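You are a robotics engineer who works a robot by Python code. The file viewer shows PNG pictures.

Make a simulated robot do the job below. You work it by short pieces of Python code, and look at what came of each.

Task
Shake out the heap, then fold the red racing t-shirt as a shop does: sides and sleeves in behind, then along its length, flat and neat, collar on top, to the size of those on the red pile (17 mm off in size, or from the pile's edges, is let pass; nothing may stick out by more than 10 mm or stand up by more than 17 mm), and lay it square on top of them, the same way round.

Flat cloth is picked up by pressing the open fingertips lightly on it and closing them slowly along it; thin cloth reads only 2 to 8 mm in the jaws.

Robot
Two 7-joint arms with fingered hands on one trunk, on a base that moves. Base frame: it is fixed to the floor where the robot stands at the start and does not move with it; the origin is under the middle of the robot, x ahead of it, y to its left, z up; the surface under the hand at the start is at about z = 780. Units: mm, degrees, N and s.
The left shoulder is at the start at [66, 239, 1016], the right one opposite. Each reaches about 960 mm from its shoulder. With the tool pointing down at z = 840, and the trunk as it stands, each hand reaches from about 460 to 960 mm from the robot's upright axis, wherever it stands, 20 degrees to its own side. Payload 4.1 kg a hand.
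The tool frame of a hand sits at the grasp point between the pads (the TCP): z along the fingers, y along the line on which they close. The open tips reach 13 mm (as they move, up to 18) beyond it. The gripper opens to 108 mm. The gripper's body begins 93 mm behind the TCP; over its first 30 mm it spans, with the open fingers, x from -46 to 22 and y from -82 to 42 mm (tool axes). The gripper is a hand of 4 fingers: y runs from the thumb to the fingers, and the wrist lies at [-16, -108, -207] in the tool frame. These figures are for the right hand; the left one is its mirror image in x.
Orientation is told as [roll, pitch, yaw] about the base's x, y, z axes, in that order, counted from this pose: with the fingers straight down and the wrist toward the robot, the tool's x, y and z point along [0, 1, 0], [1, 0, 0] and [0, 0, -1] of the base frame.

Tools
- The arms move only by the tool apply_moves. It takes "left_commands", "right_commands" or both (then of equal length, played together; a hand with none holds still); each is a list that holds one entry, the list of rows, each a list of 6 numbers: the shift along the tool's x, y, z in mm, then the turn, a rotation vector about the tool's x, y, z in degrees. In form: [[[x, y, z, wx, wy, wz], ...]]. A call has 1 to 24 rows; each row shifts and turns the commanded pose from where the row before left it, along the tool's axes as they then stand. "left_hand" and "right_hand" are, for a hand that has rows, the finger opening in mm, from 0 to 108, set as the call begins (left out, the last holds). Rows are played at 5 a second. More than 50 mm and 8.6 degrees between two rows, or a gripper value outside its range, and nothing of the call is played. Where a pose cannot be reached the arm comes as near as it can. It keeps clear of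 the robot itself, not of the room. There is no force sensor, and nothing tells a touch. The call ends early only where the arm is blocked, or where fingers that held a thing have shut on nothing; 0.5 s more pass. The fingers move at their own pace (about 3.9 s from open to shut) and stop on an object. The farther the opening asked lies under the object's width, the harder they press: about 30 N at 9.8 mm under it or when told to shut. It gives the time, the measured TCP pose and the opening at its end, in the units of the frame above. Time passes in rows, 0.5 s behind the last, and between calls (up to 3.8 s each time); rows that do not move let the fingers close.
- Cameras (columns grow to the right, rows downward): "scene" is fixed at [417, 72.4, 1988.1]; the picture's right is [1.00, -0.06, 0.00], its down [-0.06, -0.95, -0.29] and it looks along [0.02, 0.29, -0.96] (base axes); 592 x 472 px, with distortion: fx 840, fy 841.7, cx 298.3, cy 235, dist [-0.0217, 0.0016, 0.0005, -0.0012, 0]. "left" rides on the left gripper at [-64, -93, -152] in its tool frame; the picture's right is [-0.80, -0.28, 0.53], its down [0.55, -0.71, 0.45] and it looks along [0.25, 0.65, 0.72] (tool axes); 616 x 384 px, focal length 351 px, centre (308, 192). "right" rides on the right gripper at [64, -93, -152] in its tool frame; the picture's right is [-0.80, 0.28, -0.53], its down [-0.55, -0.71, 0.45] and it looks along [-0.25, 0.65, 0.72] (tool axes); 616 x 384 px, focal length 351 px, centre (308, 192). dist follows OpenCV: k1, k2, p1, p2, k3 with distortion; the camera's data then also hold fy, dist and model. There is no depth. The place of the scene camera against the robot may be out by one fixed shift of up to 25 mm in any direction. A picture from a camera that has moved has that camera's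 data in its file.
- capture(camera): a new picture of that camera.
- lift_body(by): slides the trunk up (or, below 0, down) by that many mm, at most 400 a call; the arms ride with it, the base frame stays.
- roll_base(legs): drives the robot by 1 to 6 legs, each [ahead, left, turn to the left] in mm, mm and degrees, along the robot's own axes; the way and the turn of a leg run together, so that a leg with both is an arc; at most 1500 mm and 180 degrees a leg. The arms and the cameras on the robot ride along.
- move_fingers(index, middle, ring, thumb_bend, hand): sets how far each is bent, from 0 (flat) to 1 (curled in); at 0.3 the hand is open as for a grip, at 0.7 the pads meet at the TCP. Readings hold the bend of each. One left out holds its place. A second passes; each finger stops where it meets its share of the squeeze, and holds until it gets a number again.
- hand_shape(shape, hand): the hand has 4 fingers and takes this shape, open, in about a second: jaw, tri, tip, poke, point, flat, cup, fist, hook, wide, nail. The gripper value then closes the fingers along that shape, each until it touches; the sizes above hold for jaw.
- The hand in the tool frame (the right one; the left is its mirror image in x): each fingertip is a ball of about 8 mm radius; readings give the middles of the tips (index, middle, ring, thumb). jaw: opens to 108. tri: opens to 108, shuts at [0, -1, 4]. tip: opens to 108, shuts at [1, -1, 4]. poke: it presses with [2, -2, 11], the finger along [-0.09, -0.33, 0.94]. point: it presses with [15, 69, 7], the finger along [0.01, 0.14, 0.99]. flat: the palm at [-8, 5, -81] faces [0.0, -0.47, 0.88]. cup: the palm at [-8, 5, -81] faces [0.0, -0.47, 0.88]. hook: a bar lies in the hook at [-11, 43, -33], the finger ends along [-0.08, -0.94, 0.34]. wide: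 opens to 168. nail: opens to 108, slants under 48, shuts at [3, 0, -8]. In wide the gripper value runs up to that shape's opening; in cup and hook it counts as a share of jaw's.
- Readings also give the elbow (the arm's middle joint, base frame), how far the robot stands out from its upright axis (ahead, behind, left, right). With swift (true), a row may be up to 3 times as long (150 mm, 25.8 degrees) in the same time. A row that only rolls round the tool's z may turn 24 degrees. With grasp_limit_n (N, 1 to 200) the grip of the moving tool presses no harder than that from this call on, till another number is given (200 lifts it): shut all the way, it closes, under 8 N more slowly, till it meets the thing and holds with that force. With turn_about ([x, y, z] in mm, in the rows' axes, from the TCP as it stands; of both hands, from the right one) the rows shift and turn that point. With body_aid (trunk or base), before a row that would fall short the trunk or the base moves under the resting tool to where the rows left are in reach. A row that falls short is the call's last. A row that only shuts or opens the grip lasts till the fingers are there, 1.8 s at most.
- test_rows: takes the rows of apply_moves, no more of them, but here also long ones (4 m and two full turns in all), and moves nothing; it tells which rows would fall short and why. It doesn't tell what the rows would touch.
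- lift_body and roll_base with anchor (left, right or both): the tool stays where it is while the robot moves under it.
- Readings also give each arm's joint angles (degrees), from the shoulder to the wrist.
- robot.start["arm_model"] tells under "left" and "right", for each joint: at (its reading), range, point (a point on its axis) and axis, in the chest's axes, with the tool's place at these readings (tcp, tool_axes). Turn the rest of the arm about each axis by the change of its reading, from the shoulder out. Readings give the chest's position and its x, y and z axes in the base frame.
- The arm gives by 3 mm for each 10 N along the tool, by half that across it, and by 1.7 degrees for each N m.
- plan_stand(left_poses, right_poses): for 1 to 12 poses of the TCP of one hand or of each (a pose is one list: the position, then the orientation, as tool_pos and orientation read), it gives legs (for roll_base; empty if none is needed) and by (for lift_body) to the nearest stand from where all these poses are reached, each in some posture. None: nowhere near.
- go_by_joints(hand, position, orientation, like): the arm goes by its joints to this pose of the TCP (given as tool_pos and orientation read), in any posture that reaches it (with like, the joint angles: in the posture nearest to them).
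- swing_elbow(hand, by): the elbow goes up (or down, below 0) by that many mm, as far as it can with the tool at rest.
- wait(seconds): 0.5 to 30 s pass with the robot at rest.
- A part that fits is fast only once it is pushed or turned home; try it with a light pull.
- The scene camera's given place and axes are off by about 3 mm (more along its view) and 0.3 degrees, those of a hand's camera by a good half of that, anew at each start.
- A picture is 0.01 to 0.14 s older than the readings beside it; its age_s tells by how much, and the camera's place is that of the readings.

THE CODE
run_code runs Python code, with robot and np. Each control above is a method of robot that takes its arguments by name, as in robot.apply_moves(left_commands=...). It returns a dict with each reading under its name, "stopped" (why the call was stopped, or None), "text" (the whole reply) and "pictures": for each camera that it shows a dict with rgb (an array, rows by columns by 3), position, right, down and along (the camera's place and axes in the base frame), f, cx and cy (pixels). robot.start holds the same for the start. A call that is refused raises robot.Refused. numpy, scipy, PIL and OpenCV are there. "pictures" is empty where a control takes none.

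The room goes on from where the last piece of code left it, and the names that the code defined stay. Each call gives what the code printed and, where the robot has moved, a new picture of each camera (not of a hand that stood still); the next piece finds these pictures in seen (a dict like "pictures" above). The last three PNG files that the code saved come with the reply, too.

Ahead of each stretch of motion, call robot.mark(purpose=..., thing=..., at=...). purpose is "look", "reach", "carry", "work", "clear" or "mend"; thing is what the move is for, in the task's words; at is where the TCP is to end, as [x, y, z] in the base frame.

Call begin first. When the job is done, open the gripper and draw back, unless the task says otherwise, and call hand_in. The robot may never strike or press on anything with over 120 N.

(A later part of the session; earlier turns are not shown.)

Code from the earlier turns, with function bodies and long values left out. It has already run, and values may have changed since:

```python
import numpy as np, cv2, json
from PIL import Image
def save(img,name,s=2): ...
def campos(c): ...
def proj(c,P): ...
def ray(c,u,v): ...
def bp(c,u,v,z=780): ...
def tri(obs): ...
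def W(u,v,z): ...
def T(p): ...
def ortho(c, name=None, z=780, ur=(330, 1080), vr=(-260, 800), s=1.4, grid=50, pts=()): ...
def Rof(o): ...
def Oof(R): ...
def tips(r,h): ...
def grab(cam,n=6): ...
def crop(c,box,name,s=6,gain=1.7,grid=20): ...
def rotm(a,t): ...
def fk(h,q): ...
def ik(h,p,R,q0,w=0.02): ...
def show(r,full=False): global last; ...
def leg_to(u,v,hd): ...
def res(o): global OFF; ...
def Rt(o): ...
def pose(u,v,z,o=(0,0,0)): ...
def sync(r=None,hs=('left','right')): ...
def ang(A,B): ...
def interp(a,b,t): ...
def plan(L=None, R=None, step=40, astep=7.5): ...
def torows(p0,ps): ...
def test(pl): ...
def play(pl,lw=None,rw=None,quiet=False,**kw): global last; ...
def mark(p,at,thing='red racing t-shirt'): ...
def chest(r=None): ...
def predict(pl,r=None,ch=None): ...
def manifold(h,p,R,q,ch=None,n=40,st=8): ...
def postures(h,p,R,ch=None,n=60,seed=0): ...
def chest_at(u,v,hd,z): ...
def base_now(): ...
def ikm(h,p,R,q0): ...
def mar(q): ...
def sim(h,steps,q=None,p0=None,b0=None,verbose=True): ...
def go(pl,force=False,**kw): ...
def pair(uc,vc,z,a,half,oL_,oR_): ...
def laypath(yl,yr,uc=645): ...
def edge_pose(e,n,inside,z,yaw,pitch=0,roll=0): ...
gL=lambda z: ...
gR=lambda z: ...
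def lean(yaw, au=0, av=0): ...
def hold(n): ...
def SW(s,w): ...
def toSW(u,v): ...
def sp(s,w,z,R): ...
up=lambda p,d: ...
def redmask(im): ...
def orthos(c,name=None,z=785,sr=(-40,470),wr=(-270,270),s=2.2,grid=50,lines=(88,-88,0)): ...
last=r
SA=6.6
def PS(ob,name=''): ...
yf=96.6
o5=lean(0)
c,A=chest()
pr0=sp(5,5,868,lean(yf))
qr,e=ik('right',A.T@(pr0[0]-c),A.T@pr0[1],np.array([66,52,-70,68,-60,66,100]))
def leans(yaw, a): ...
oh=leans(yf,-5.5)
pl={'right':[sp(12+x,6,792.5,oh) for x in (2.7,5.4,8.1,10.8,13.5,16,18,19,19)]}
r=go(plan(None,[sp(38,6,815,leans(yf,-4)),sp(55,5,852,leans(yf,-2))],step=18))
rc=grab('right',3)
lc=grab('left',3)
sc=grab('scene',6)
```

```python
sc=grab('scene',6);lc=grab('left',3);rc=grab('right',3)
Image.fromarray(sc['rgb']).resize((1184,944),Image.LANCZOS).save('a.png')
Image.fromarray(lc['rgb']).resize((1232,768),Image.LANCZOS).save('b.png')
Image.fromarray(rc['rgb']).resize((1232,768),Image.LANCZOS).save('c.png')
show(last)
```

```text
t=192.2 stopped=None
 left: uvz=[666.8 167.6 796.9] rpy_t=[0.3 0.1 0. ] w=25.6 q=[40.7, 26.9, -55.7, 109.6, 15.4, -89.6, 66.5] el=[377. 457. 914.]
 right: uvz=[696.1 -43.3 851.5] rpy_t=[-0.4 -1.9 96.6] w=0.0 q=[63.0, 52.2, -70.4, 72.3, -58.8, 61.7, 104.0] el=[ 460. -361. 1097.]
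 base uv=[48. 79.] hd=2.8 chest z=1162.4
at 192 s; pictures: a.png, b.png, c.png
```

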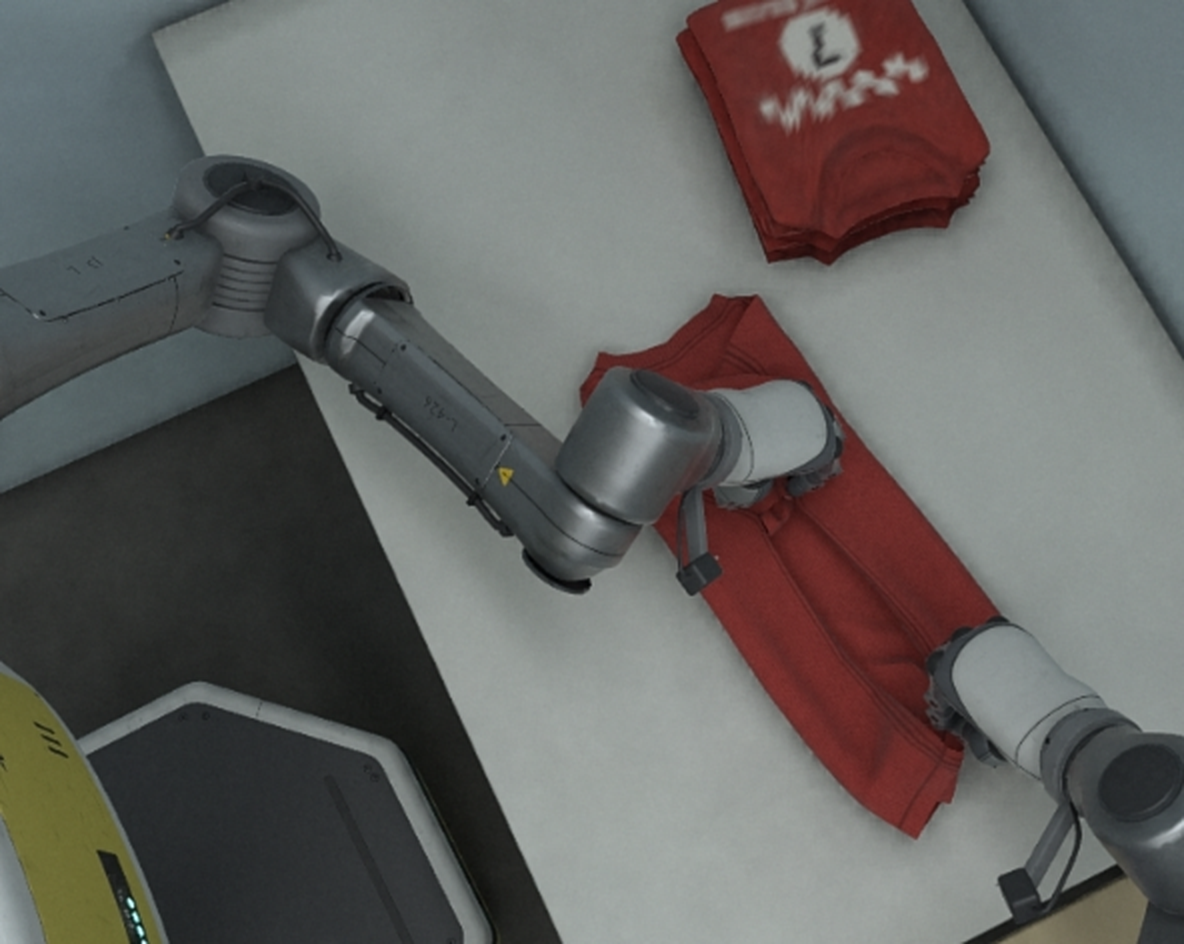

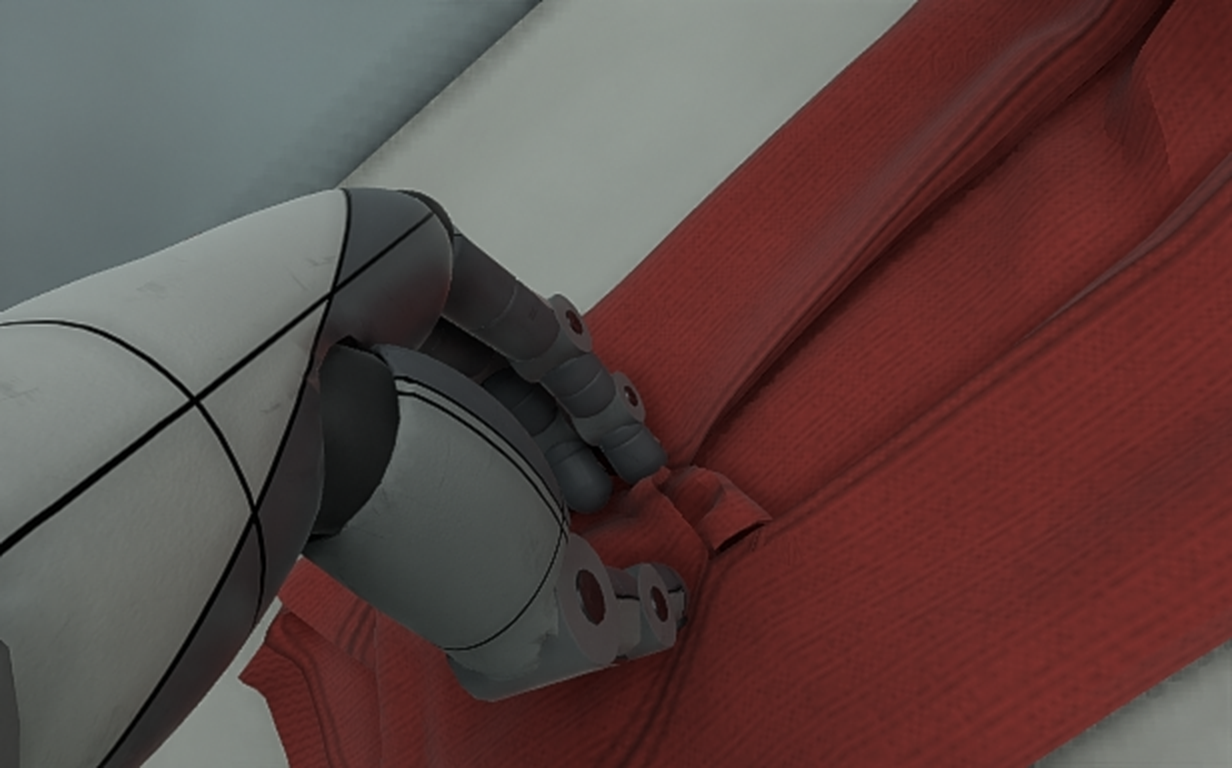

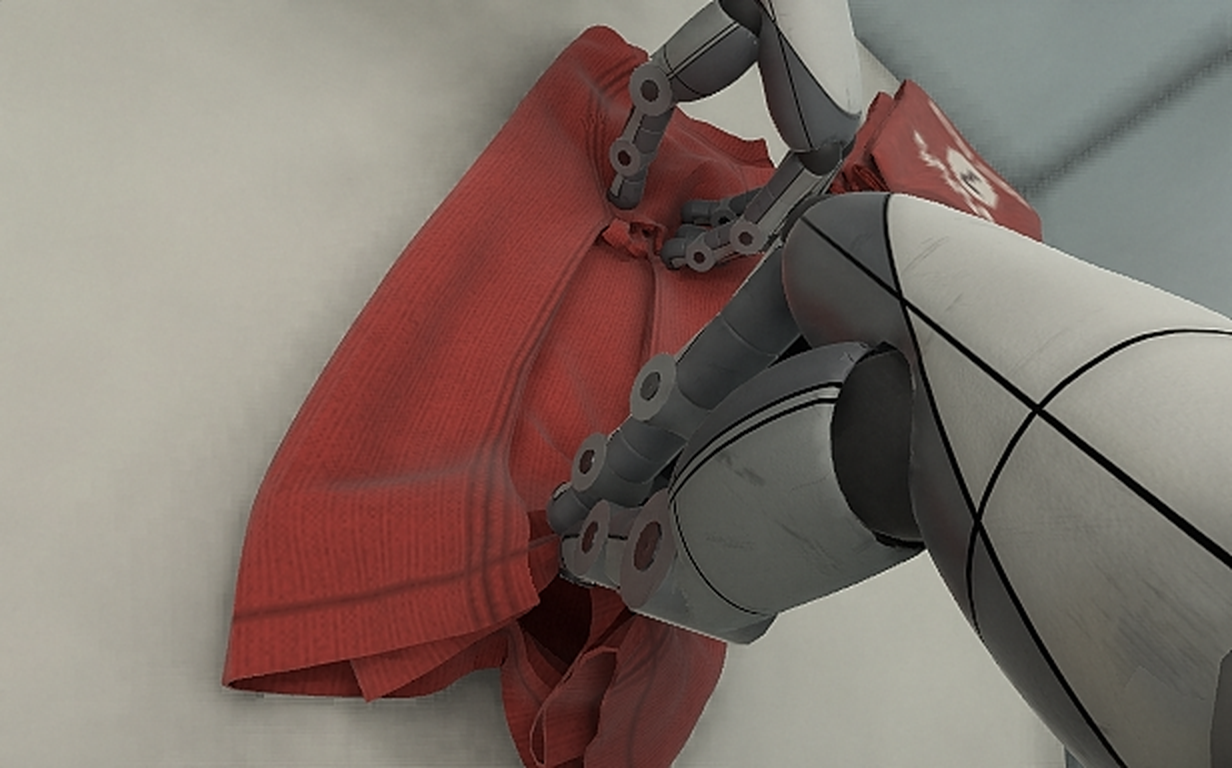

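```python
crop(rc,(90,200,400,384),'a.png',s=4,gain=1.6)
print(orthos(sc,'b.png'))
crop(lc,(330,0,616,300),'c.png',s=3.5,gain=2.0)
print(T(tips(last,'right')).round(1), T(tips(last,'left')).round(1))
```

```text
{10: (-59, -14), 40: (-72, 13), 70: (-78, 5), 100: (-81, 91), 130: (-84, 90), 160: (-85, 89), 190: (-85, 87), 220: (-85, 84), 250: (-64, 81), 280: (-87, 79), 310: (73, 80), 340: (47, 81), 370: (-8, 80), 400: (-81, 270)}
Traceback (most recent call last):
  File "code86", line 5, in <module>
    print(T(tips(last,'right')).round(1), T(tips(last,'left')).round(1))
          ~^^^^^^^^^^^^^^^^^^^^
  File "code3", line 5, in T
    def T(p): p=np.array(p,float); return np.array([p@U,p@V,p[2]])
                                          ~~~~~~~~^^^^^^^^^^^^^^^^
ValueError: setting an array element with a sequence. The requested array has an inhomogeneous shape after 1 dimensions. The detected shape was (3,) + inhomogeneous part.
at 192 s; pictures: a.png, b.png, c.png
```

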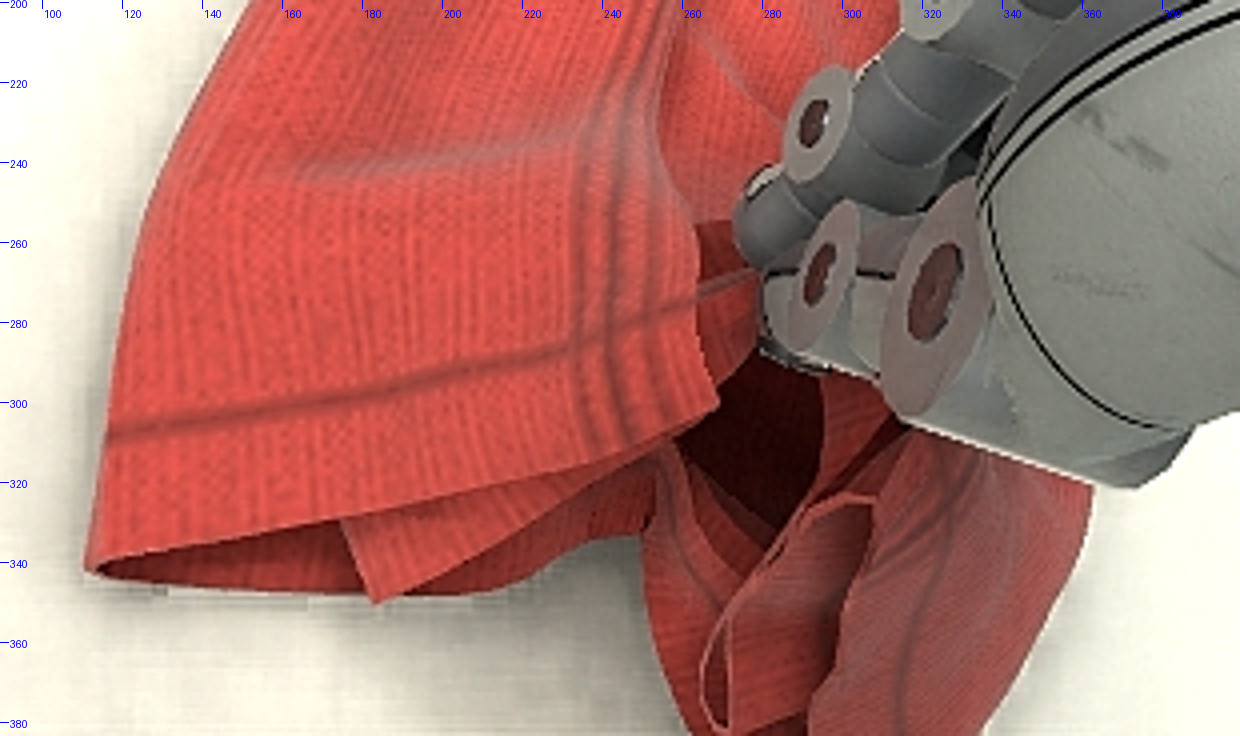

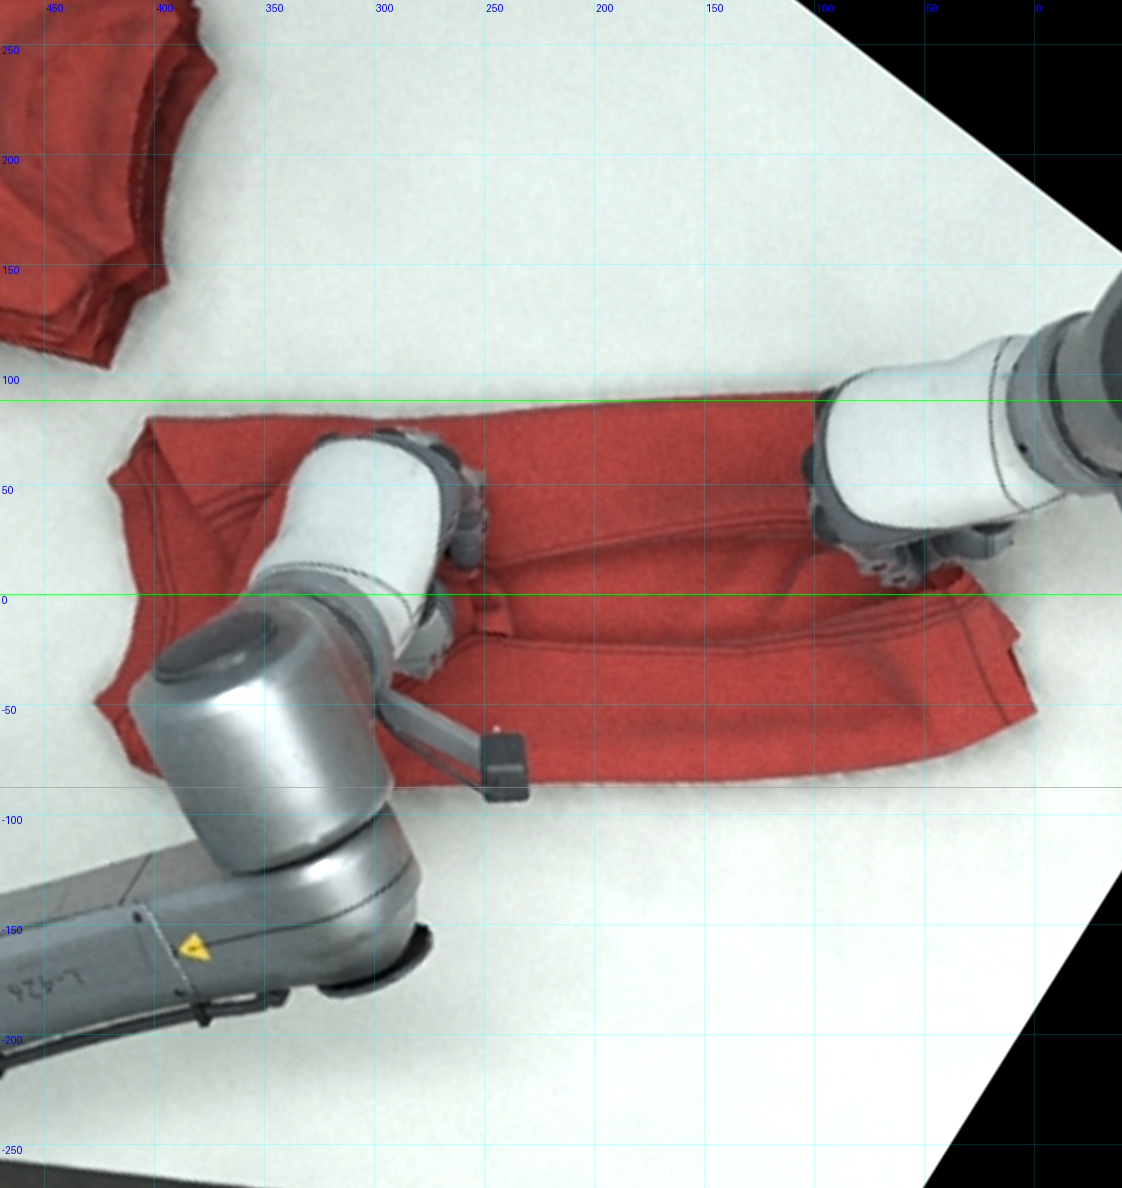

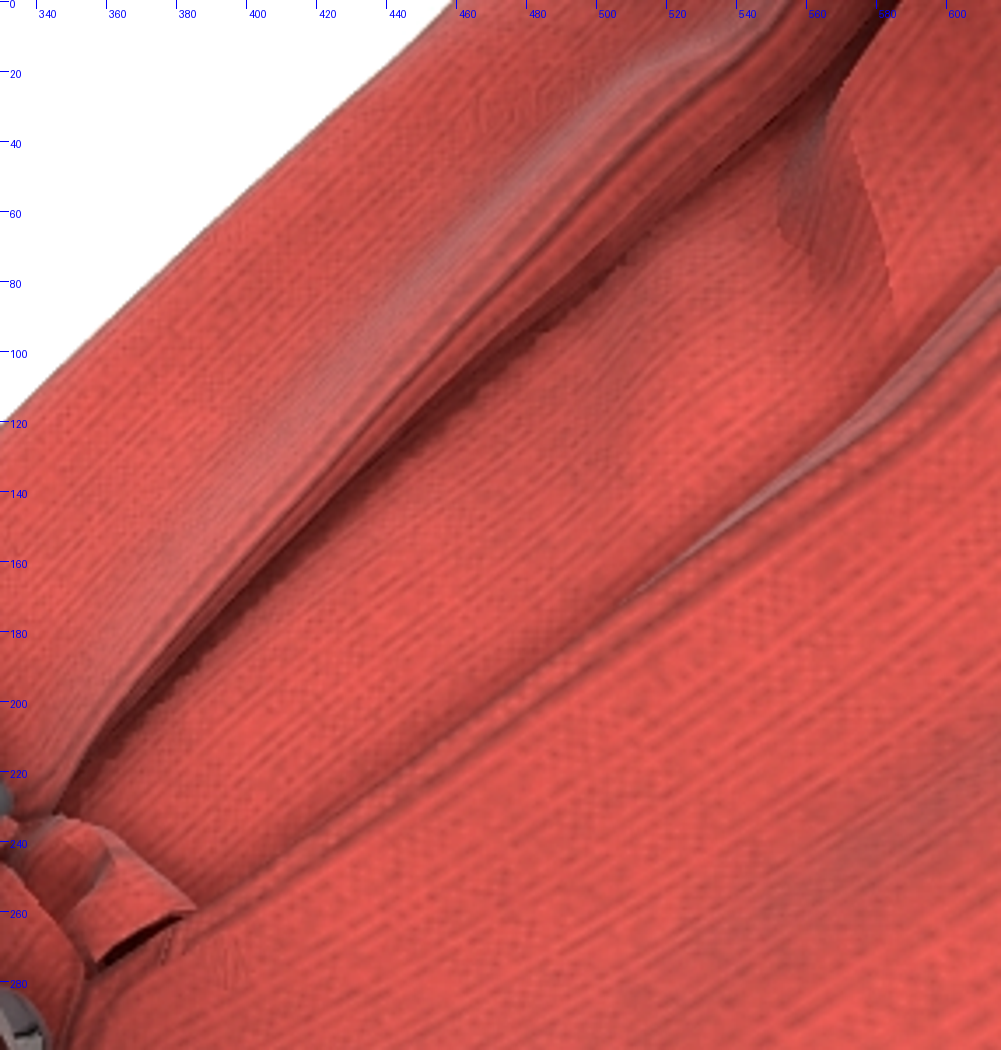

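```python
def BS(c,u,v,z=783):
    t=T(bp(c,u,v,z));return toSW(t[0],t[1]).round(0)
for n,px in dict(nearc=(110,342),innerfold=(183,350),nearflapin=(269,300),frontmid=(250,333),front2=(253,360),front3=(262,383),farout=(334,383),farout2=(362,325)).items():
    print(n,[ (z,BS(rc,*px,z).tolist()) for z in (783,800,820,840)])
print([ (toSW(*T(p)[:2]).round(0),round(p[2])) for p in tips(last,'right')])
print([ (toSW(*T(p)[:2]).round(0),round(p[2])) for p in tips(last,'left')])
crop(sc,(420,300,540,430),'a.png',s=8,gain=2)
PS([(sc,459,419),(rc,110,342)],'near corner')
PS([(sc,476,401),(rc,183,350)],'inner fold')
PS([(sc,481.5,372),(rc,269,300)],'near flap inner corner')
```

```text
nearc [(783, [-1.0, -53.0]), (800, [-5.0, -54.0]), (820, [-9.0, -55.0]), (840, [-12.0, -55.0])]
innerfold [(783, [10.0, -18.0]), (800, [6.0, -21.0]), (820, [1.0, -25.0]), (840, [-4.0, -29.0])]
nearflapin [(783, [61.0, 20.0]), (800, [53.0, 14.0]), (820, [44.0, 6.0]), (840, [34.0, -1.0])]
frontmid [(783, [36.0, 16.0]), (800, [30.0, 10.0]), (820, [22.0, 3.0]), (840, [15.0, -4.0])]
front2 [(783, [22.0, 24.0]), (800, [17.0, 17.0]), (820, [11.0, 10.0]), (840, [5.0, 2.0])]
front3 [(783, [13.0, 35.0]), (800, [9.0, 27.0]), (820, [4.0, 18.0]), (840, [-2.0, 10.0])]
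farout [(783, [33.0, 86.0]), (800, [27.0, 74.0]), (820, [20.0, 61.0]), (840, [13.0, 47.0])]
farout2 [(783, [82.0, 100.0]), (800, [72.0, 88.0]), (820, [61.0, 73.0]), (840, [49.0, 58.0])]
[(array([57., -4.]), 848), (array([57., 13.]), 847), (array([56., 34.]), 851), (array([49.,  5.]), 849)]
[(array([257.,  17.]), 794), (array([276.,  21.]), 794), (array([295.,  17.]), 797), (array([272., -21.]), 795)]
near corner [ -2.2 -53.1] [ 644.5 -107.3  789.5] [[-0.1, 0.5], [1.7, -0.4]]
inner fold [  6.  -20.7] [675.8 -95.4 800.3] [[-0.2, 0.2], [0.8, 0.2]]
near flap inner corner [35.1 -0. ] [692.9 -64.2 837.8] [[-0.2, 0.1], [0.5, 0.4]]
at 192 s; pictures: a.png
```

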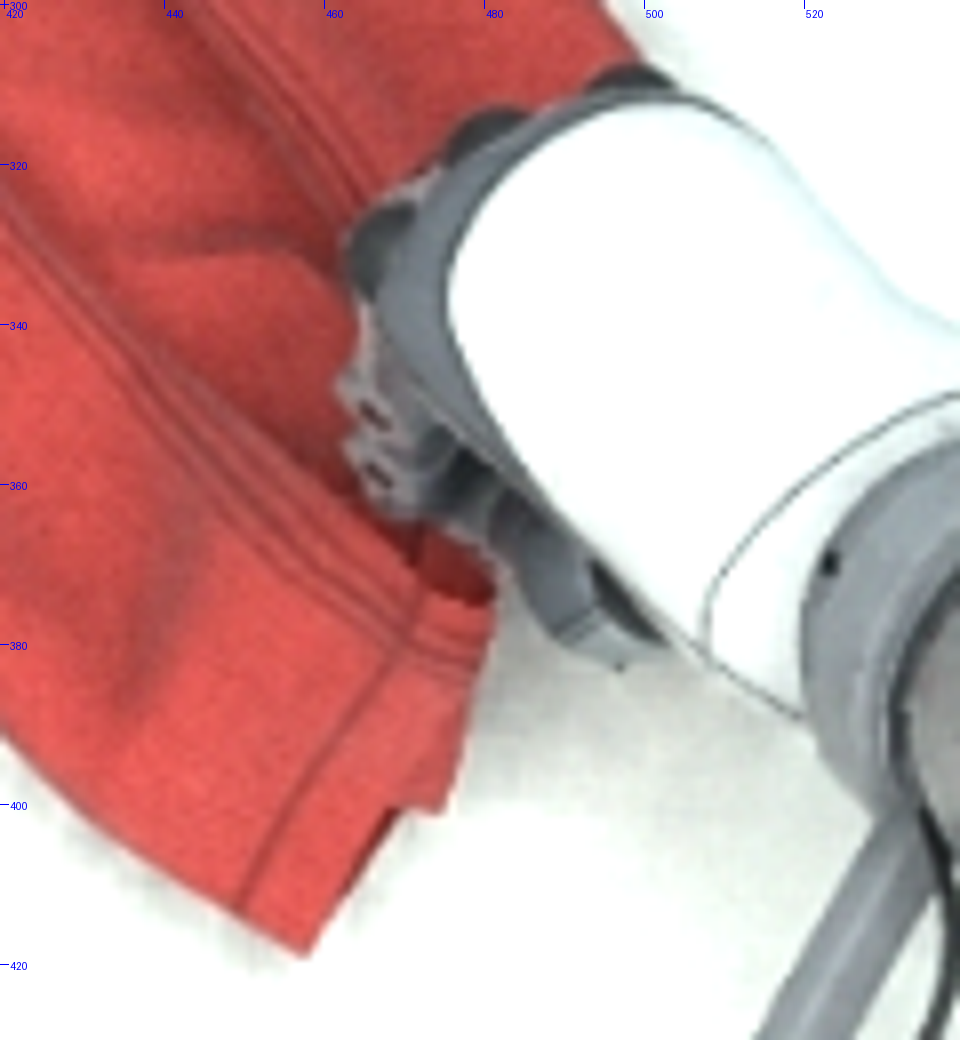

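```python
wp=[sp(26,6,838,leans(yf,-2)),sp(11,7,812,leans(yf,-2)),sp(8,7,802,leans(yf,-2))]
mark('mend',wp[-1])
r=go(plan(R=wp,step=[14,10,6]))
sc=grab('scene',4);rc=grab('right',2)
print(orthos(sc,'b.png'))
crop(rc,(40,100,440,384),'a.png',s=3,gain=1.6)
```

```text
t=194.8 stopped=None
 left: uvz=[666.8 167.5 796.9] rpy_t=[ 0.2  0.1 -0. ] w=25.6 q=[40.7, 26.9, -55.7, 109.6, 15.4, -89.6, 66.6] el=[377. 457. 914.]
 right: uvz=[703.9 -90.1 801.7] rpy_t=[-0.4 -2.  96.7] w=0.0 q=[58.0, 52.2, -69.9, 66.0, -57.0, 62.8, 94.5] el=[ 447. -369. 1071.]
 base uv=[48. 79.] hd=2.8 chest z=1162.4
 err {'right': [0.9, 0.2, -0.3]}
{10: (-78, 95), 40: (-81, 95), 70: (-82, 93), 100: (-82, 91), 130: (-83, 90), 160: (-83, 88), 190: (-82, 85), 220: (-83, 82), 250: (-64, 80), 280: (-85, 78), 310: (73, 79), 340: (45, 81), 370: (-8, 80), 400: (-81, 270)}
at 195 s; pictures: scene, right, b.png, a.png
```

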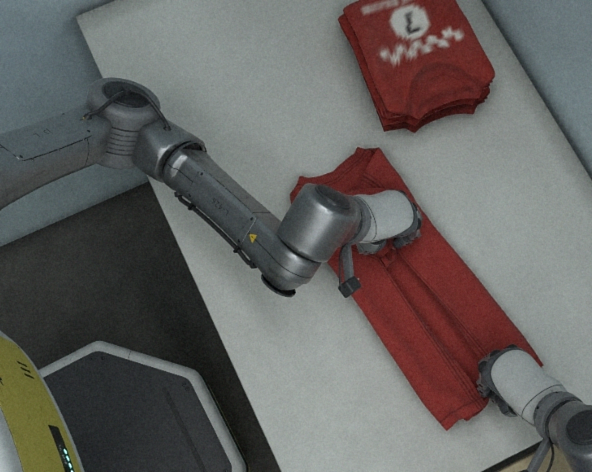

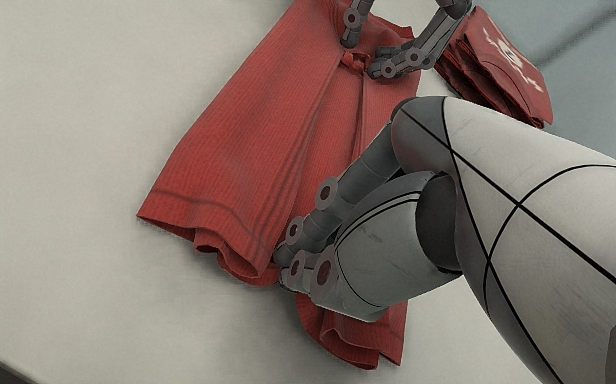

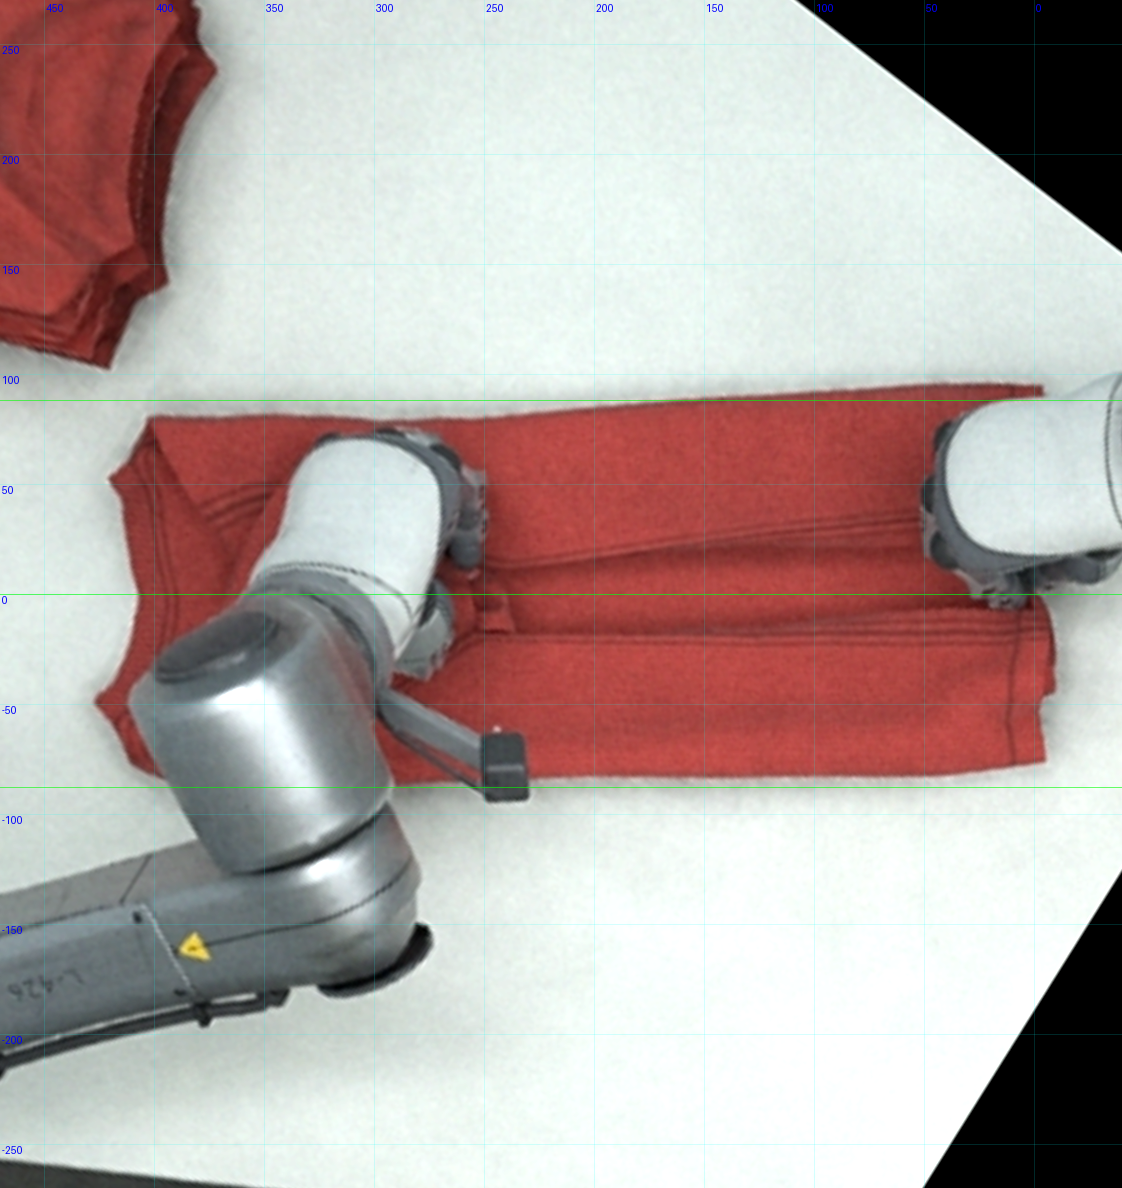

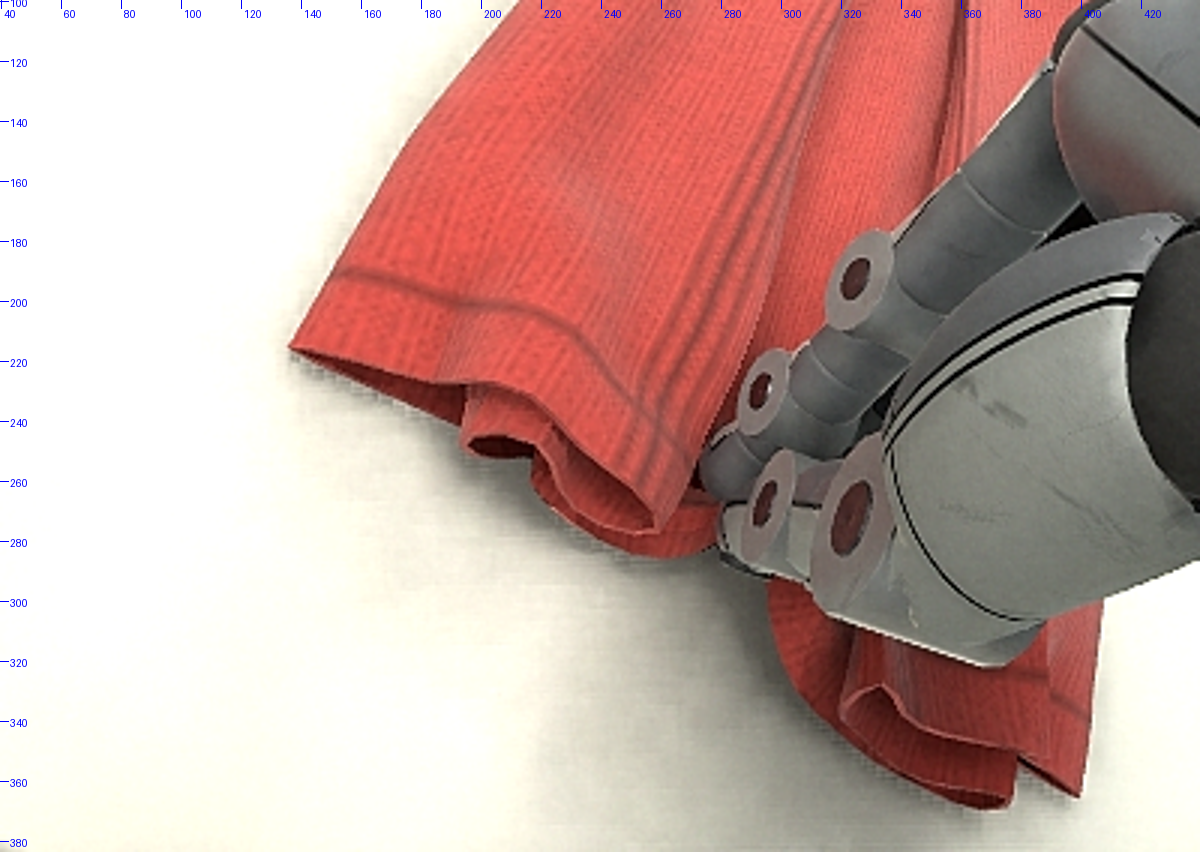

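```python
yl=yf-180
def foldpath(w0,w1,yaw,l0,l1):
    S=[(5,793,l0),(15,830,l0),(60,895,0),(130,945,0),(205,960,0),(280,945,l1/2),(345,895,l1),(385,830,l1)]
    return [sp(s,w0+(w1-w0)*i/7,z,leans(yaw,l)) for i,(s,z,l) in enumerate(S)]
for b in [(48,79,2.8,1162),(95,90,2.8,1162),(100,110,8,1162)]:
    print('base',b)
    sim('right',[(sp(5,85,830,leans(yf,0)),b)]+[(p,None) for p in foldpath(85,72,yf,0,10)])
    sim('left',[(sp(250,-10,860,lean(0)),None),(sp(5,-68,840,leans(yl,0)),b)]+[(p,None) for p in foldpath(-68,-72,yl,0,10)])
print(robot.start['arm_model']['left'])
```

```text
base (48, 79, 2.8, 1162)
  r [781. -84. 830.] q [ 67.  40. -72.  39. -54.  74.  87.] el [ 495. -289. 1084.] vmax -289 marg 37 err 0.0
  r [781. -84. 793.] q [ 65.  37. -73.  35. -54.  73.  83.] el [ 494. -276. 1063.] vmax -276 marg 33 err 0.0
  r [778. -75. 830.] q [ 67.  40. -72.  41. -55.  73.  88.] el [ 495. -289. 1083.] vmax -289 marg 39 err 0.0
  r [771. -30. 895.] q [ 72.  41. -72.  49. -56.  72.  98.] el [ 503. -287. 1118.] vmax -287 marg 43 err 0.0
  r [761.  39. 945.] q [ 78.  38. -73.  52. -57.  71. 107.] el [ 517. -257. 1145.] vmax -257 marg 43 err 0.0
  r [750. 114. 960.] q [ 81.  32. -74.  51. -58.  69. 113.] el [ 528. -210. 1155.] vmax -210 marg 45 err 0.0
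  r [740. 188. 945.] q [ 86.  22. -78.  44. -60.  68. 117.] el [ 533. -136. 1160.] vmax -136 marg 42 err 0.0
  r [731. 252. 895.] q [ 87.   8. -81.  29. -62.  68. 116.] el [ 518.  -49. 1139.] vmax -49 marg 27 err 0.0
  r [724. 292. 830.] q [ 84.  -9. -90.   2. -51.  69. 104.] el [ 470.   43. 1091.] vmax 43 marg 0 err 0.7
  l [658. 148. 860.] q [ 45.  25. -53. 114.  20. -98.  67.] el [400. 440. 935.] vmax 440 marg 17 err 0.0
  l [ 629. -102.  840.] q [ 64.  10. -61.  86.  66. -63.  -6.] el [ 471.  308. 1009.] vmax 436 marg 21 err 0.0
  l [ 629. -102.  793.] q [ 61.   8. -64.  83.  64. -59.  -9.] el [460. 304. 988.] vmax 304 marg 31 err 0.0
  l [627. -92. 830.] q [ 63.  11. -62.  88.  66. -63.  -7.] el [ 468.  318. 1003.] vmax 318 marg 34 err 0.0
  l [621. -47. 895.] q [ 65.  18. -57.  98.  70. -68.  -3.] el [ 477.  363. 1029.] vmax 363 marg 38 err 0.0
  l [613.  22. 945.] q [ 64.  28. -52. 108.  76. -73.  -3.] el [ 472.  427. 1050.] vmax 427 marg 36 err 0.0
  l [604.  97. 960.] q [ 61.  38. -47. 115.  82. -74.  -5.] el [ 448.  490. 1057.] vmax 490 marg 29 err 0.0
  l [594. 171. 945.] q [ 52.  47. -41. 120.  87. -70. -14.] el [ 395.  557. 1040.] vmax 557 marg 24 err 0.0
  l [586. 236. 895.] q [ 40.  53. -36. 119.  93. -65. -28.] el [ 332.  601. 1014.] vmax 601 marg 24 err 0.0
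  l [581. 275. 830.] q [ 33.  55. -36. 115.  93. -63. -39.] el [298. 613. 993.] vmax 613 marg 27 err 0.0
base (95, 90, 2.8, 1162)
  r [781. -84. 830.] q [ 63.  49. -71.  57. -57.  68.  94.] el [ 514. -335. 1087.] vmax -335 marg 47 err 0.0
  r [781. -84. 793.] q [ 61.  46. -72.  54. -57.  67.  90.] el [ 513. -326. 1066.] vmax -326 marg 48 err 0.0
  r [778. -75. 830.] q [ 63.  48. -71.  58. -57.  67.  95.] el [ 515. -333. 1086.] vmax -333 marg 48 err 0.0
  r [771. -30. 895.] q [ 69.  49. -71.  65. -58.  68. 104.] el [ 527. -326. 1120.] vmax -326 marg 47 err 0.0
  r [761.  39. 945.] q [ 75.  45. -72.  67. -59.  67. 114.] el [ 547. -294. 1147.] vmax -294 marg 48 err 0.0
  r [750. 114. 960.] q [ 79.  39. -73.  66. -60.  64. 121.] el [ 565. -246. 1157.] vmax -246 marg 50 err 0.0
  r [740. 188. 945.] q [ 84.  29. -78.  61. -64.  63. 127.] el [ 579. -174. 1165.] vmax -174 marg 45 err 0.0
  r [731. 252. 895.] q [ 85.  17. -82.  50. -67.  62. 129.] el [ 577.  -95. 1148.] vmax -95 marg 40 err 0.0
  r [724. 292. 830.] q [ 82.   8. -83.  40. -67.  59. 125.] el [ 562.  -46. 1107.] vmax -46 marg 31 err 0.0
  l [658. 148. 860.] q [ 45.  25. -53. 114.  20. -98.  67.] el [400. 440. 935.] vmax 440 marg 17 err 0.0
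  l [ 629. -102.  840.] q [ 62.  10. -64.  95.  61. -64.   2.] el [512. 325. 996.] vmax 437 marg 21 err 0.0
  l [ 629. -102.  793.] q [ 59.   9. -67.  91.  58. -60.  -1.] el [500. 323. 975.] vmax 323 marg 32 err 0.0
  l [627. -92. 830.] q [ 61.  11. -64.  96.  60. -64.   2.] el [509. 335. 990.] vmax 335 marg 34 err 0.0
  l [621. -47. 895.] q [ 63.  19. -60. 106.  65. -69.   5.] el [ 519.  378. 1018.] vmax 378 marg 38 err 0.0
  l [613.  22. 945.] q [ 63.  28. -54. 117.  72. -73.   5.] el [ 515.  441. 1042.] vmax 441 marg 27 err 0.0
  l [604.  97. 960.] q [ 60.  38. -49. 124.  78. -74.   2.] el [ 489.  507. 1051.] vmax 507 marg 20 err 0.0
  l [594. 171. 945.] q [ 50.  49. -42. 129.  84. -69.  -7.] el [ 430.  579. 1036.] vmax 579 marg 15 err 0.0
  l [586. 236. 895.] q [ 37.  56. -37. 128.  89. -62. -22.] el [ 358.  628. 1015.] vmax 628 marg 15 err 0.0
  l [581. 275. 830.] q [ 30.  58. -37. 124.  89. -59. -33.] el [319. 641. 998.] vmax 641 marg 17 err 0.0
base (100, 110, 8, 1162)
  r [781. -84. 830.] q [ 58.  59. -69.  64. -55.  66.  93.] el [ 518. -340. 1094.] vmax -340 marg 49 err 0.0
  r [781. -84. 793.] q [ 55.  57. -69.  61. -55.  65.  90.] el [ 518. -332. 1074.] vmax -332 marg 50 err 0.0
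  r [778. -75. 830.] q [ 58.  59. -69.  65. -56.  66.  95.] el [ 519. -338. 1094.] vmax -338 marg 49 err 0.0
  r [771. -30. 895.] q [ 64.  60. -69.  72. -57.  66. 105.] el [ 531. -331. 1126.] vmax -331 marg 49 err 0.0
  r [761.  39. 945.] q [ 71.  56. -70.  75. -59.  65. 115.] el [ 553. -301. 1151.] vmax -301 marg 49 err 0.0
  r [750. 114. 960.] q [ 75.  50. -72.  75. -61.  63. 123.] el [ 576. -255. 1159.] vmax -255 marg 49 err 0.0
  r [740. 188. 945.] q [ 81.  40. -76.  71. -66.  62. 131.] el [ 598. -186. 1167.] vmax -186 marg 41 err 0.0
  r [731. 252. 895.] q [ 83.  28. -81.  63. -70.  60. 135.] el [ 605. -111. 1152.] vmax -111 marg 37 err 0.0
  r [724. 292. 830.] q [ 79.  20. -83.  55. -71.  56. 132.] el [ 598.  -67. 1111.] vmax -67 marg 38 err 0.0
  l [658. 148. 860.] q [ 45.  25. -53. 114.  20. -98.  67.] el [400. 440. 935.] vmax 440 marg 17 err 0.0
  l [ 629. -102.  840.] q [ 65.   2. -65.  87.  62. -63.  -1.] el [ 497.  320. 1005.] vmax 437 marg 21 err 0.0
  l [ 629. -102.  793.] q [ 62.   0. -68.  84.  60. -59.  -4.] el [486. 317. 984.] vmax 317 marg 23 err 0.0
  l [627. -92. 830.] q [ 64.   3. -66.  89.  62. -63.  -1.] el [495. 330. 998.] vmax 330 marg 26 err 0.0
  l [621. -47. 895.] q [ 66.  10. -61. 100.  66. -69.   2.] el [ 507.  375. 1023.] vmax 375 marg 30 err 0.0
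  l [613.  22. 945.] q [ 66.  20. -56. 111.  72. -73.   4.] el [ 506.  438. 1043.] vmax 438 marg 33 err 0.0
  l [604.  97. 960.] q [ 63.  29. -51. 119.  77. -75.   2.] el [ 485.  504. 1047.] vmax 504 marg 25 err 0.0
  l [594. 171. 945.] q [ 54.  40. -46. 125.  81. -71.  -7.] el [ 432.  577. 1025.] vmax 577 marg 19 err 0.0
  l [586. 236. 895.] q [ 43.  47. -41. 126.  86. -65. -20.] el [363. 627. 996.] vmax 627 marg 18 err 0.0
  l [581. 275. 830.] q [ 35.  50. -42. 122.  86. -62. -31.] el [322. 642. 977.] vmax 642 marg 20 err 0.0
{'at': [-9.67, 80.16, 53.56, 123.94, 89.69, -98.91, 24.39], 'range': array([[ -69.,  173.],
       [ -26.,  150.],
       [-150.,  150.],
       [  -1.,  147.],
       [-167.,  167.],
       [-118.,  118.],
       [-175.,  175.]]), 'point': [[66.9, 163.3, 0.9], [63.2, 236.8, 1.3], [54.5, 349.8, -17.3], [56.4, 618.8, -39.2], [132.9, 604.2, 38.8], [294.8, 571.6, 204.3], [327.9, 572.0, 160.4]], 'axis': [[0.0009, -0.9546, -0.2977], [0.9863, 0.05, -0.1573], [0.0758, -0.9838, 0.1627], [0.7064, -0.0621, -0.7051], [-0.6262, 0.4097, -0.6634], [-0.3263, -0.9104, -0.2542], [-0.6026, -0.0069, 0.798]], 'slides': [False, False, False, False, False, False, False], 'tcp': [403.2, 557.0, -2.6], 'tool_axes': [[-0.0036, 1.0, 0.0059], [1.0, 0.0036, 0.001], [0.001, 0.0059, -1.0]], 'A': array([[ 9.00050737e-04, -9.54653815e-01, -2.97716783e-01],
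       [ 9.86284723e-01,  4.99992255e-02, -1.57297563e-01],
       [ 7.57969921e-02, -9.83760960e-01,  1.62693544e-01],
       [ 7.06391742e-01, -6.20992741e-02, -7.05091758e-01],
       [-6.26174925e-01,  4.09683595e-01, -6.63373436e-01],
       [-3.26313462e-01, -9.10437561e-01, -2.54210488e-01],
       [-6.02606517e-01, -6.90007462e-03,  7.98008631e-01]]), 'P': array([[ 66.9, 163.3,   0.9],
       [ 63.2, 236.8,   1.3],
       [ 54.5, 349.8, -17.3],
       [ 56.4, 618.8, -39.2],
       [132.9, 604.2,  38.8],
       [294.8, 571.6, 204.3],
       [327.9, 572. , 160.4]]), 'range0': array([[ -66.,  170.],
       [ -23.,  147.],
       [-147.,  147.],
       [   2.,  144.],
       [-164.,  164.],
       [-115.,  115.],
       [-172.,  172.]])}
at 195 s; pictures: none, as the robot has not moved
```

```python
mark('mend',sp(2,7,803,leans(yf,-2)))
r=go(plan(R=[sp(7,7,802,leans(yf,-2)),sp(2,7,803,leans(yf,-2))],step=[0.3,2]),rw=38)
sc=grab('scene',4);rc=grab('right',2)
crop(rc,(100,150,440,384),'a.png',s=3.5,gain=1.6)
```

```text
t=197.8 stopped=None
 left: uvz=[666.8 167.5 796.9] rpy_t=[0.3 0.1 0. ] w=25.6 q=[40.7, 26.9, -55.7, 109.6, 15.4, -89.6, 66.5] el=[377. 457. 914.]
 right: uvz=[705.1 -95.3 802.5] rpy_t=[-0.4 -2.  96.6] w=39.6 q=[57.9, 52.5, -69.7, 65.6, -56.8, 63.3, 94.0] el=[ 446. -371. 1072.]
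 base uv=[48. 79.] hd=2.8 chest z=1162.4
 err {'right': [1.4, 0.9, -0.5]}
at 198 s; pictures: scene, right, a.png
```

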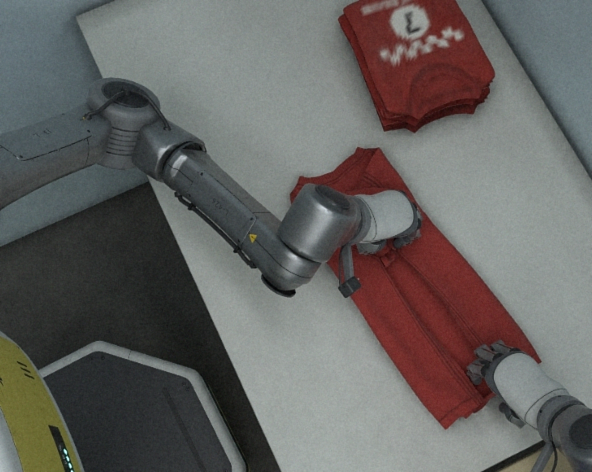

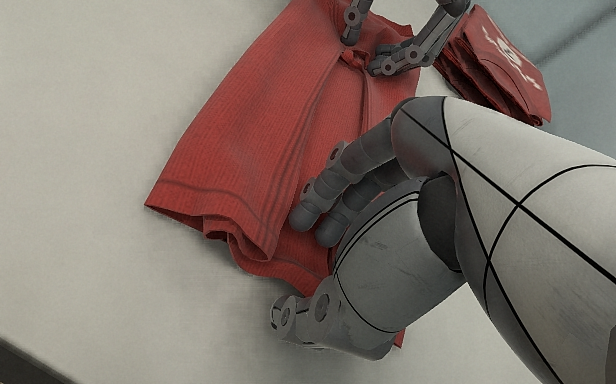

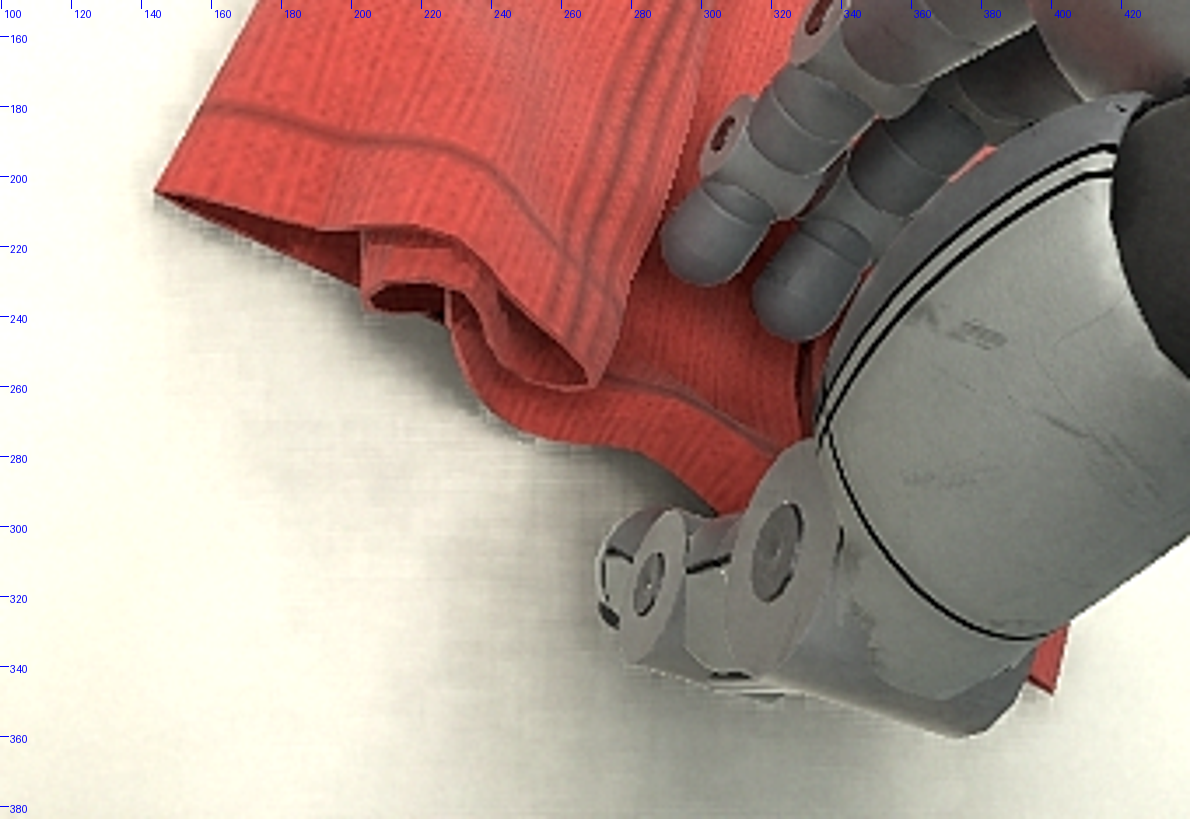

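```python
def foldpath(w0,w1,yaw,l1,d=-40):
    S=[(8,793,0),(8+d,815,0),(20+d,850,0),(60+d,900,0),(130+d,945,0),(205+d,960,0),(280+d,945,l1/2),(345+d,895,l1),(385+d,825,l1)]
    return [sp(s,w0+(w1-w0)*i/8,z,leans(yaw,l)) for i,(s,z,l) in enumerate(S)]
sim('right',[(sp(8,85,830,leans(yf,0)),None)]+[(p,None) for p in foldpath(85,72,yf,12)])
sim('left',[(sp(255,-5,850,lean(0)),None),(sp(8,-68,840,leans(yl,0)),None)]+[(p,None) for p in foldpath(-68,-72,yl,12)])
print(last['right_fingertips'],last['left_fingertips'])
```

```text
r [781. -81. 830.] q [ 67.  40. -72.  39. -55.  74.  87.] el [ 495. -287. 1084.] vmax -287 marg 37 err 0.0
  r [781. -81. 793.] q [ 65.  37. -73.  35. -54.  73.  83.] el [ 494. -274. 1063.] vmax -274 marg 33 err 0.0
  r [ 784. -121.  815.] q [ 66.  40. -72.  35. -53.  76.  81.] el [ 490. -294. 1076.] vmax -294 marg 33 err 0.0
  r [ 781. -109.  850.] q [ 68.  43. -72.  40. -54.  76.  86.] el [ 491. -305. 1095.] vmax -305 marg 38 err 0.0
  r [774. -70. 900.] q [ 71.  44. -71.  47. -55.  75.  95.] el [ 496. -304. 1121.] vmax -304 marg 40 err 0.0
  r [765.  -1. 945.] q [ 76.  42. -72.  52. -56.  73. 104.] el [ 509. -279. 1145.] vmax -279 marg 41 err 0.0
  r [754.  74. 960.] q [ 80.  36. -73.  52. -57.  70. 111.] el [ 522. -238. 1154.] vmax -238 marg 43 err 0.0
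  r [744. 148. 945.] q [ 84.  26. -77.  47. -61.  69. 117.] el [ 533. -168. 1162.] vmax -168 marg 45 err 0.0
  r [735. 212. 895.] q [ 86.  14. -82.  36. -64.  68. 118.] el [ 526.  -85. 1145.] vmax -85 marg 34 err 0.0
  r [729. 252. 825.] q [ 82.   2. -83.  20. -63.  66. 111.] el [ 503.  -23. 1100.] vmax -23 marg 18 err 0.0
  l [663. 154. 850.] q [ 44.  26. -53. 113.  19. -96.  67.] el [396. 444. 933.] vmax 444 marg 19 err 0.0
  l [629. -99. 840.] q [ 64.  10. -62.  87.  66. -63.  -6.] el [ 471.  312. 1010.] vmax 440 marg 23 err 0.0
  l [629. -99. 793.] q [ 61.   9. -64.  83.  65. -59.  -9.] el [460. 307. 989.] vmax 307 marg 32 err 0.0
  l [ 633. -139.  815.] q [ 65.   4. -63.  78.  66. -60.  -9.] el [ 466.  269. 1007.] vmax 269 marg 27 err 0.0
  l [ 631. -127.  850.] q [ 67.   7. -61.  83.  67. -63.  -6.] el [ 474.  284. 1020.] vmax 284 marg 30 err 0.0
  l [626. -87. 900.] q [ 68.  13. -58.  92.  69. -68.  -3.] el [ 483.  325. 1038.] vmax 325 marg 36 err 0.0
  l [617. -18. 945.] q [ 67.  23. -53. 104.  74. -72.  -2.] el [ 482.  390. 1053.] vmax 390 marg 40 err 0.0
  l [608.  57. 960.] q [ 63.  33. -49. 112.  79. -74.  -3.] el [ 463.  456. 1057.] vmax 456 marg 32 err 0.0
  l [599. 131. 945.] q [ 54.  42. -43. 118.  84. -70. -11.] el [ 413.  529. 1033.] vmax 529 marg 26 err 0.0
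  l [591. 196. 895.] q [ 42.  49. -38. 119.  89. -63. -25.] el [ 349.  580. 1001.] vmax 580 marg 25 err 0.0
  l [586. 235. 825.] q [ 34.  50. -38. 115.  90. -61. -36.] el [312. 593. 978.] vmax 593 marg 27 err 0.0
[[8.9, 26.0, 4.6], [-9.4, 27.8, 4.0], [-27.5, 27.1, 1.4], [-2.1, -27.4, 2.8]] [[-9.1, 17.8, 3.2], [9.8, 19.8, 2.8], [28.3, 13.3, -0.1], [1.6, -21.6, 1.8]]
at 198 s; pictures: none, as the robot has not moved
```

```python
Lw=[sp(265,-2,835,lean(0)),sp(215,-20,865,lean(-15)),sp(70,-60,860,lean(-72)),sp(12,-68,835,leans(yl,0))]
Rw=[sp(2,9,828,leans(yf,-2)),sp(4,30,845,leans(yf,0)),sp(7,72,845,leans(yf,0)),sp(8,85,835,leans(yf,0))]
mark('reach',Rw[-1])
r=go(plan(L=Lw,R=Rw,step=[20,35,40,30]),lw=40,rw=40)
sc=grab('scene',4);rc=grab('right',2);lc=grab('left',2)
print(orthos(sc,'a.png'))
crop(rc,(0,80,440,384),'b.png',s=2.8,gain=1.6)
crop(lc,(176,80,616,384),'c.png',s=2.8,gain=2.0)
```

```text
t=201.9 stopped=None
 left: uvz=[628.8 -94.  834.1] rpy_t=[  0.    0.2 -83.2] w=38.9 q=[63.7, 11.0, -62.4, 88.7, 65.1, -62.8, -4.8] el=[ 472.  319. 1007.]
 right: uvz=[781.8 -81.  835. ] rpy_t=[-0.2 -0.1 96.6] w=40.3 q=[66.9, 42.1, -71.6, 43.6, -55.0, 72.5, 88.8] el=[ 493. -298. 1089.]
 base uv=[48. 79.] hd=2.8 chest z=1163.0
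 err {'left': [0.7, 0.9, -0.9], 'right': [1.3, 0.3, 0.0]}
{10: (-78, 95), 40: (-82, 83), 70: (-84, 97), 100: (56, 95), 130: (68, 94), 160: (67, 92), 190: (-38, 90), 220: (-42, 86), 250: (-46, 83), 280: (-50, 80), 310: (-52, 81), 340: (-55, 82), 370: (-58, 80), 400: (-53, 270)}
at 202 s; pictures: scene, right, left, a.png, b.png, c.png
```

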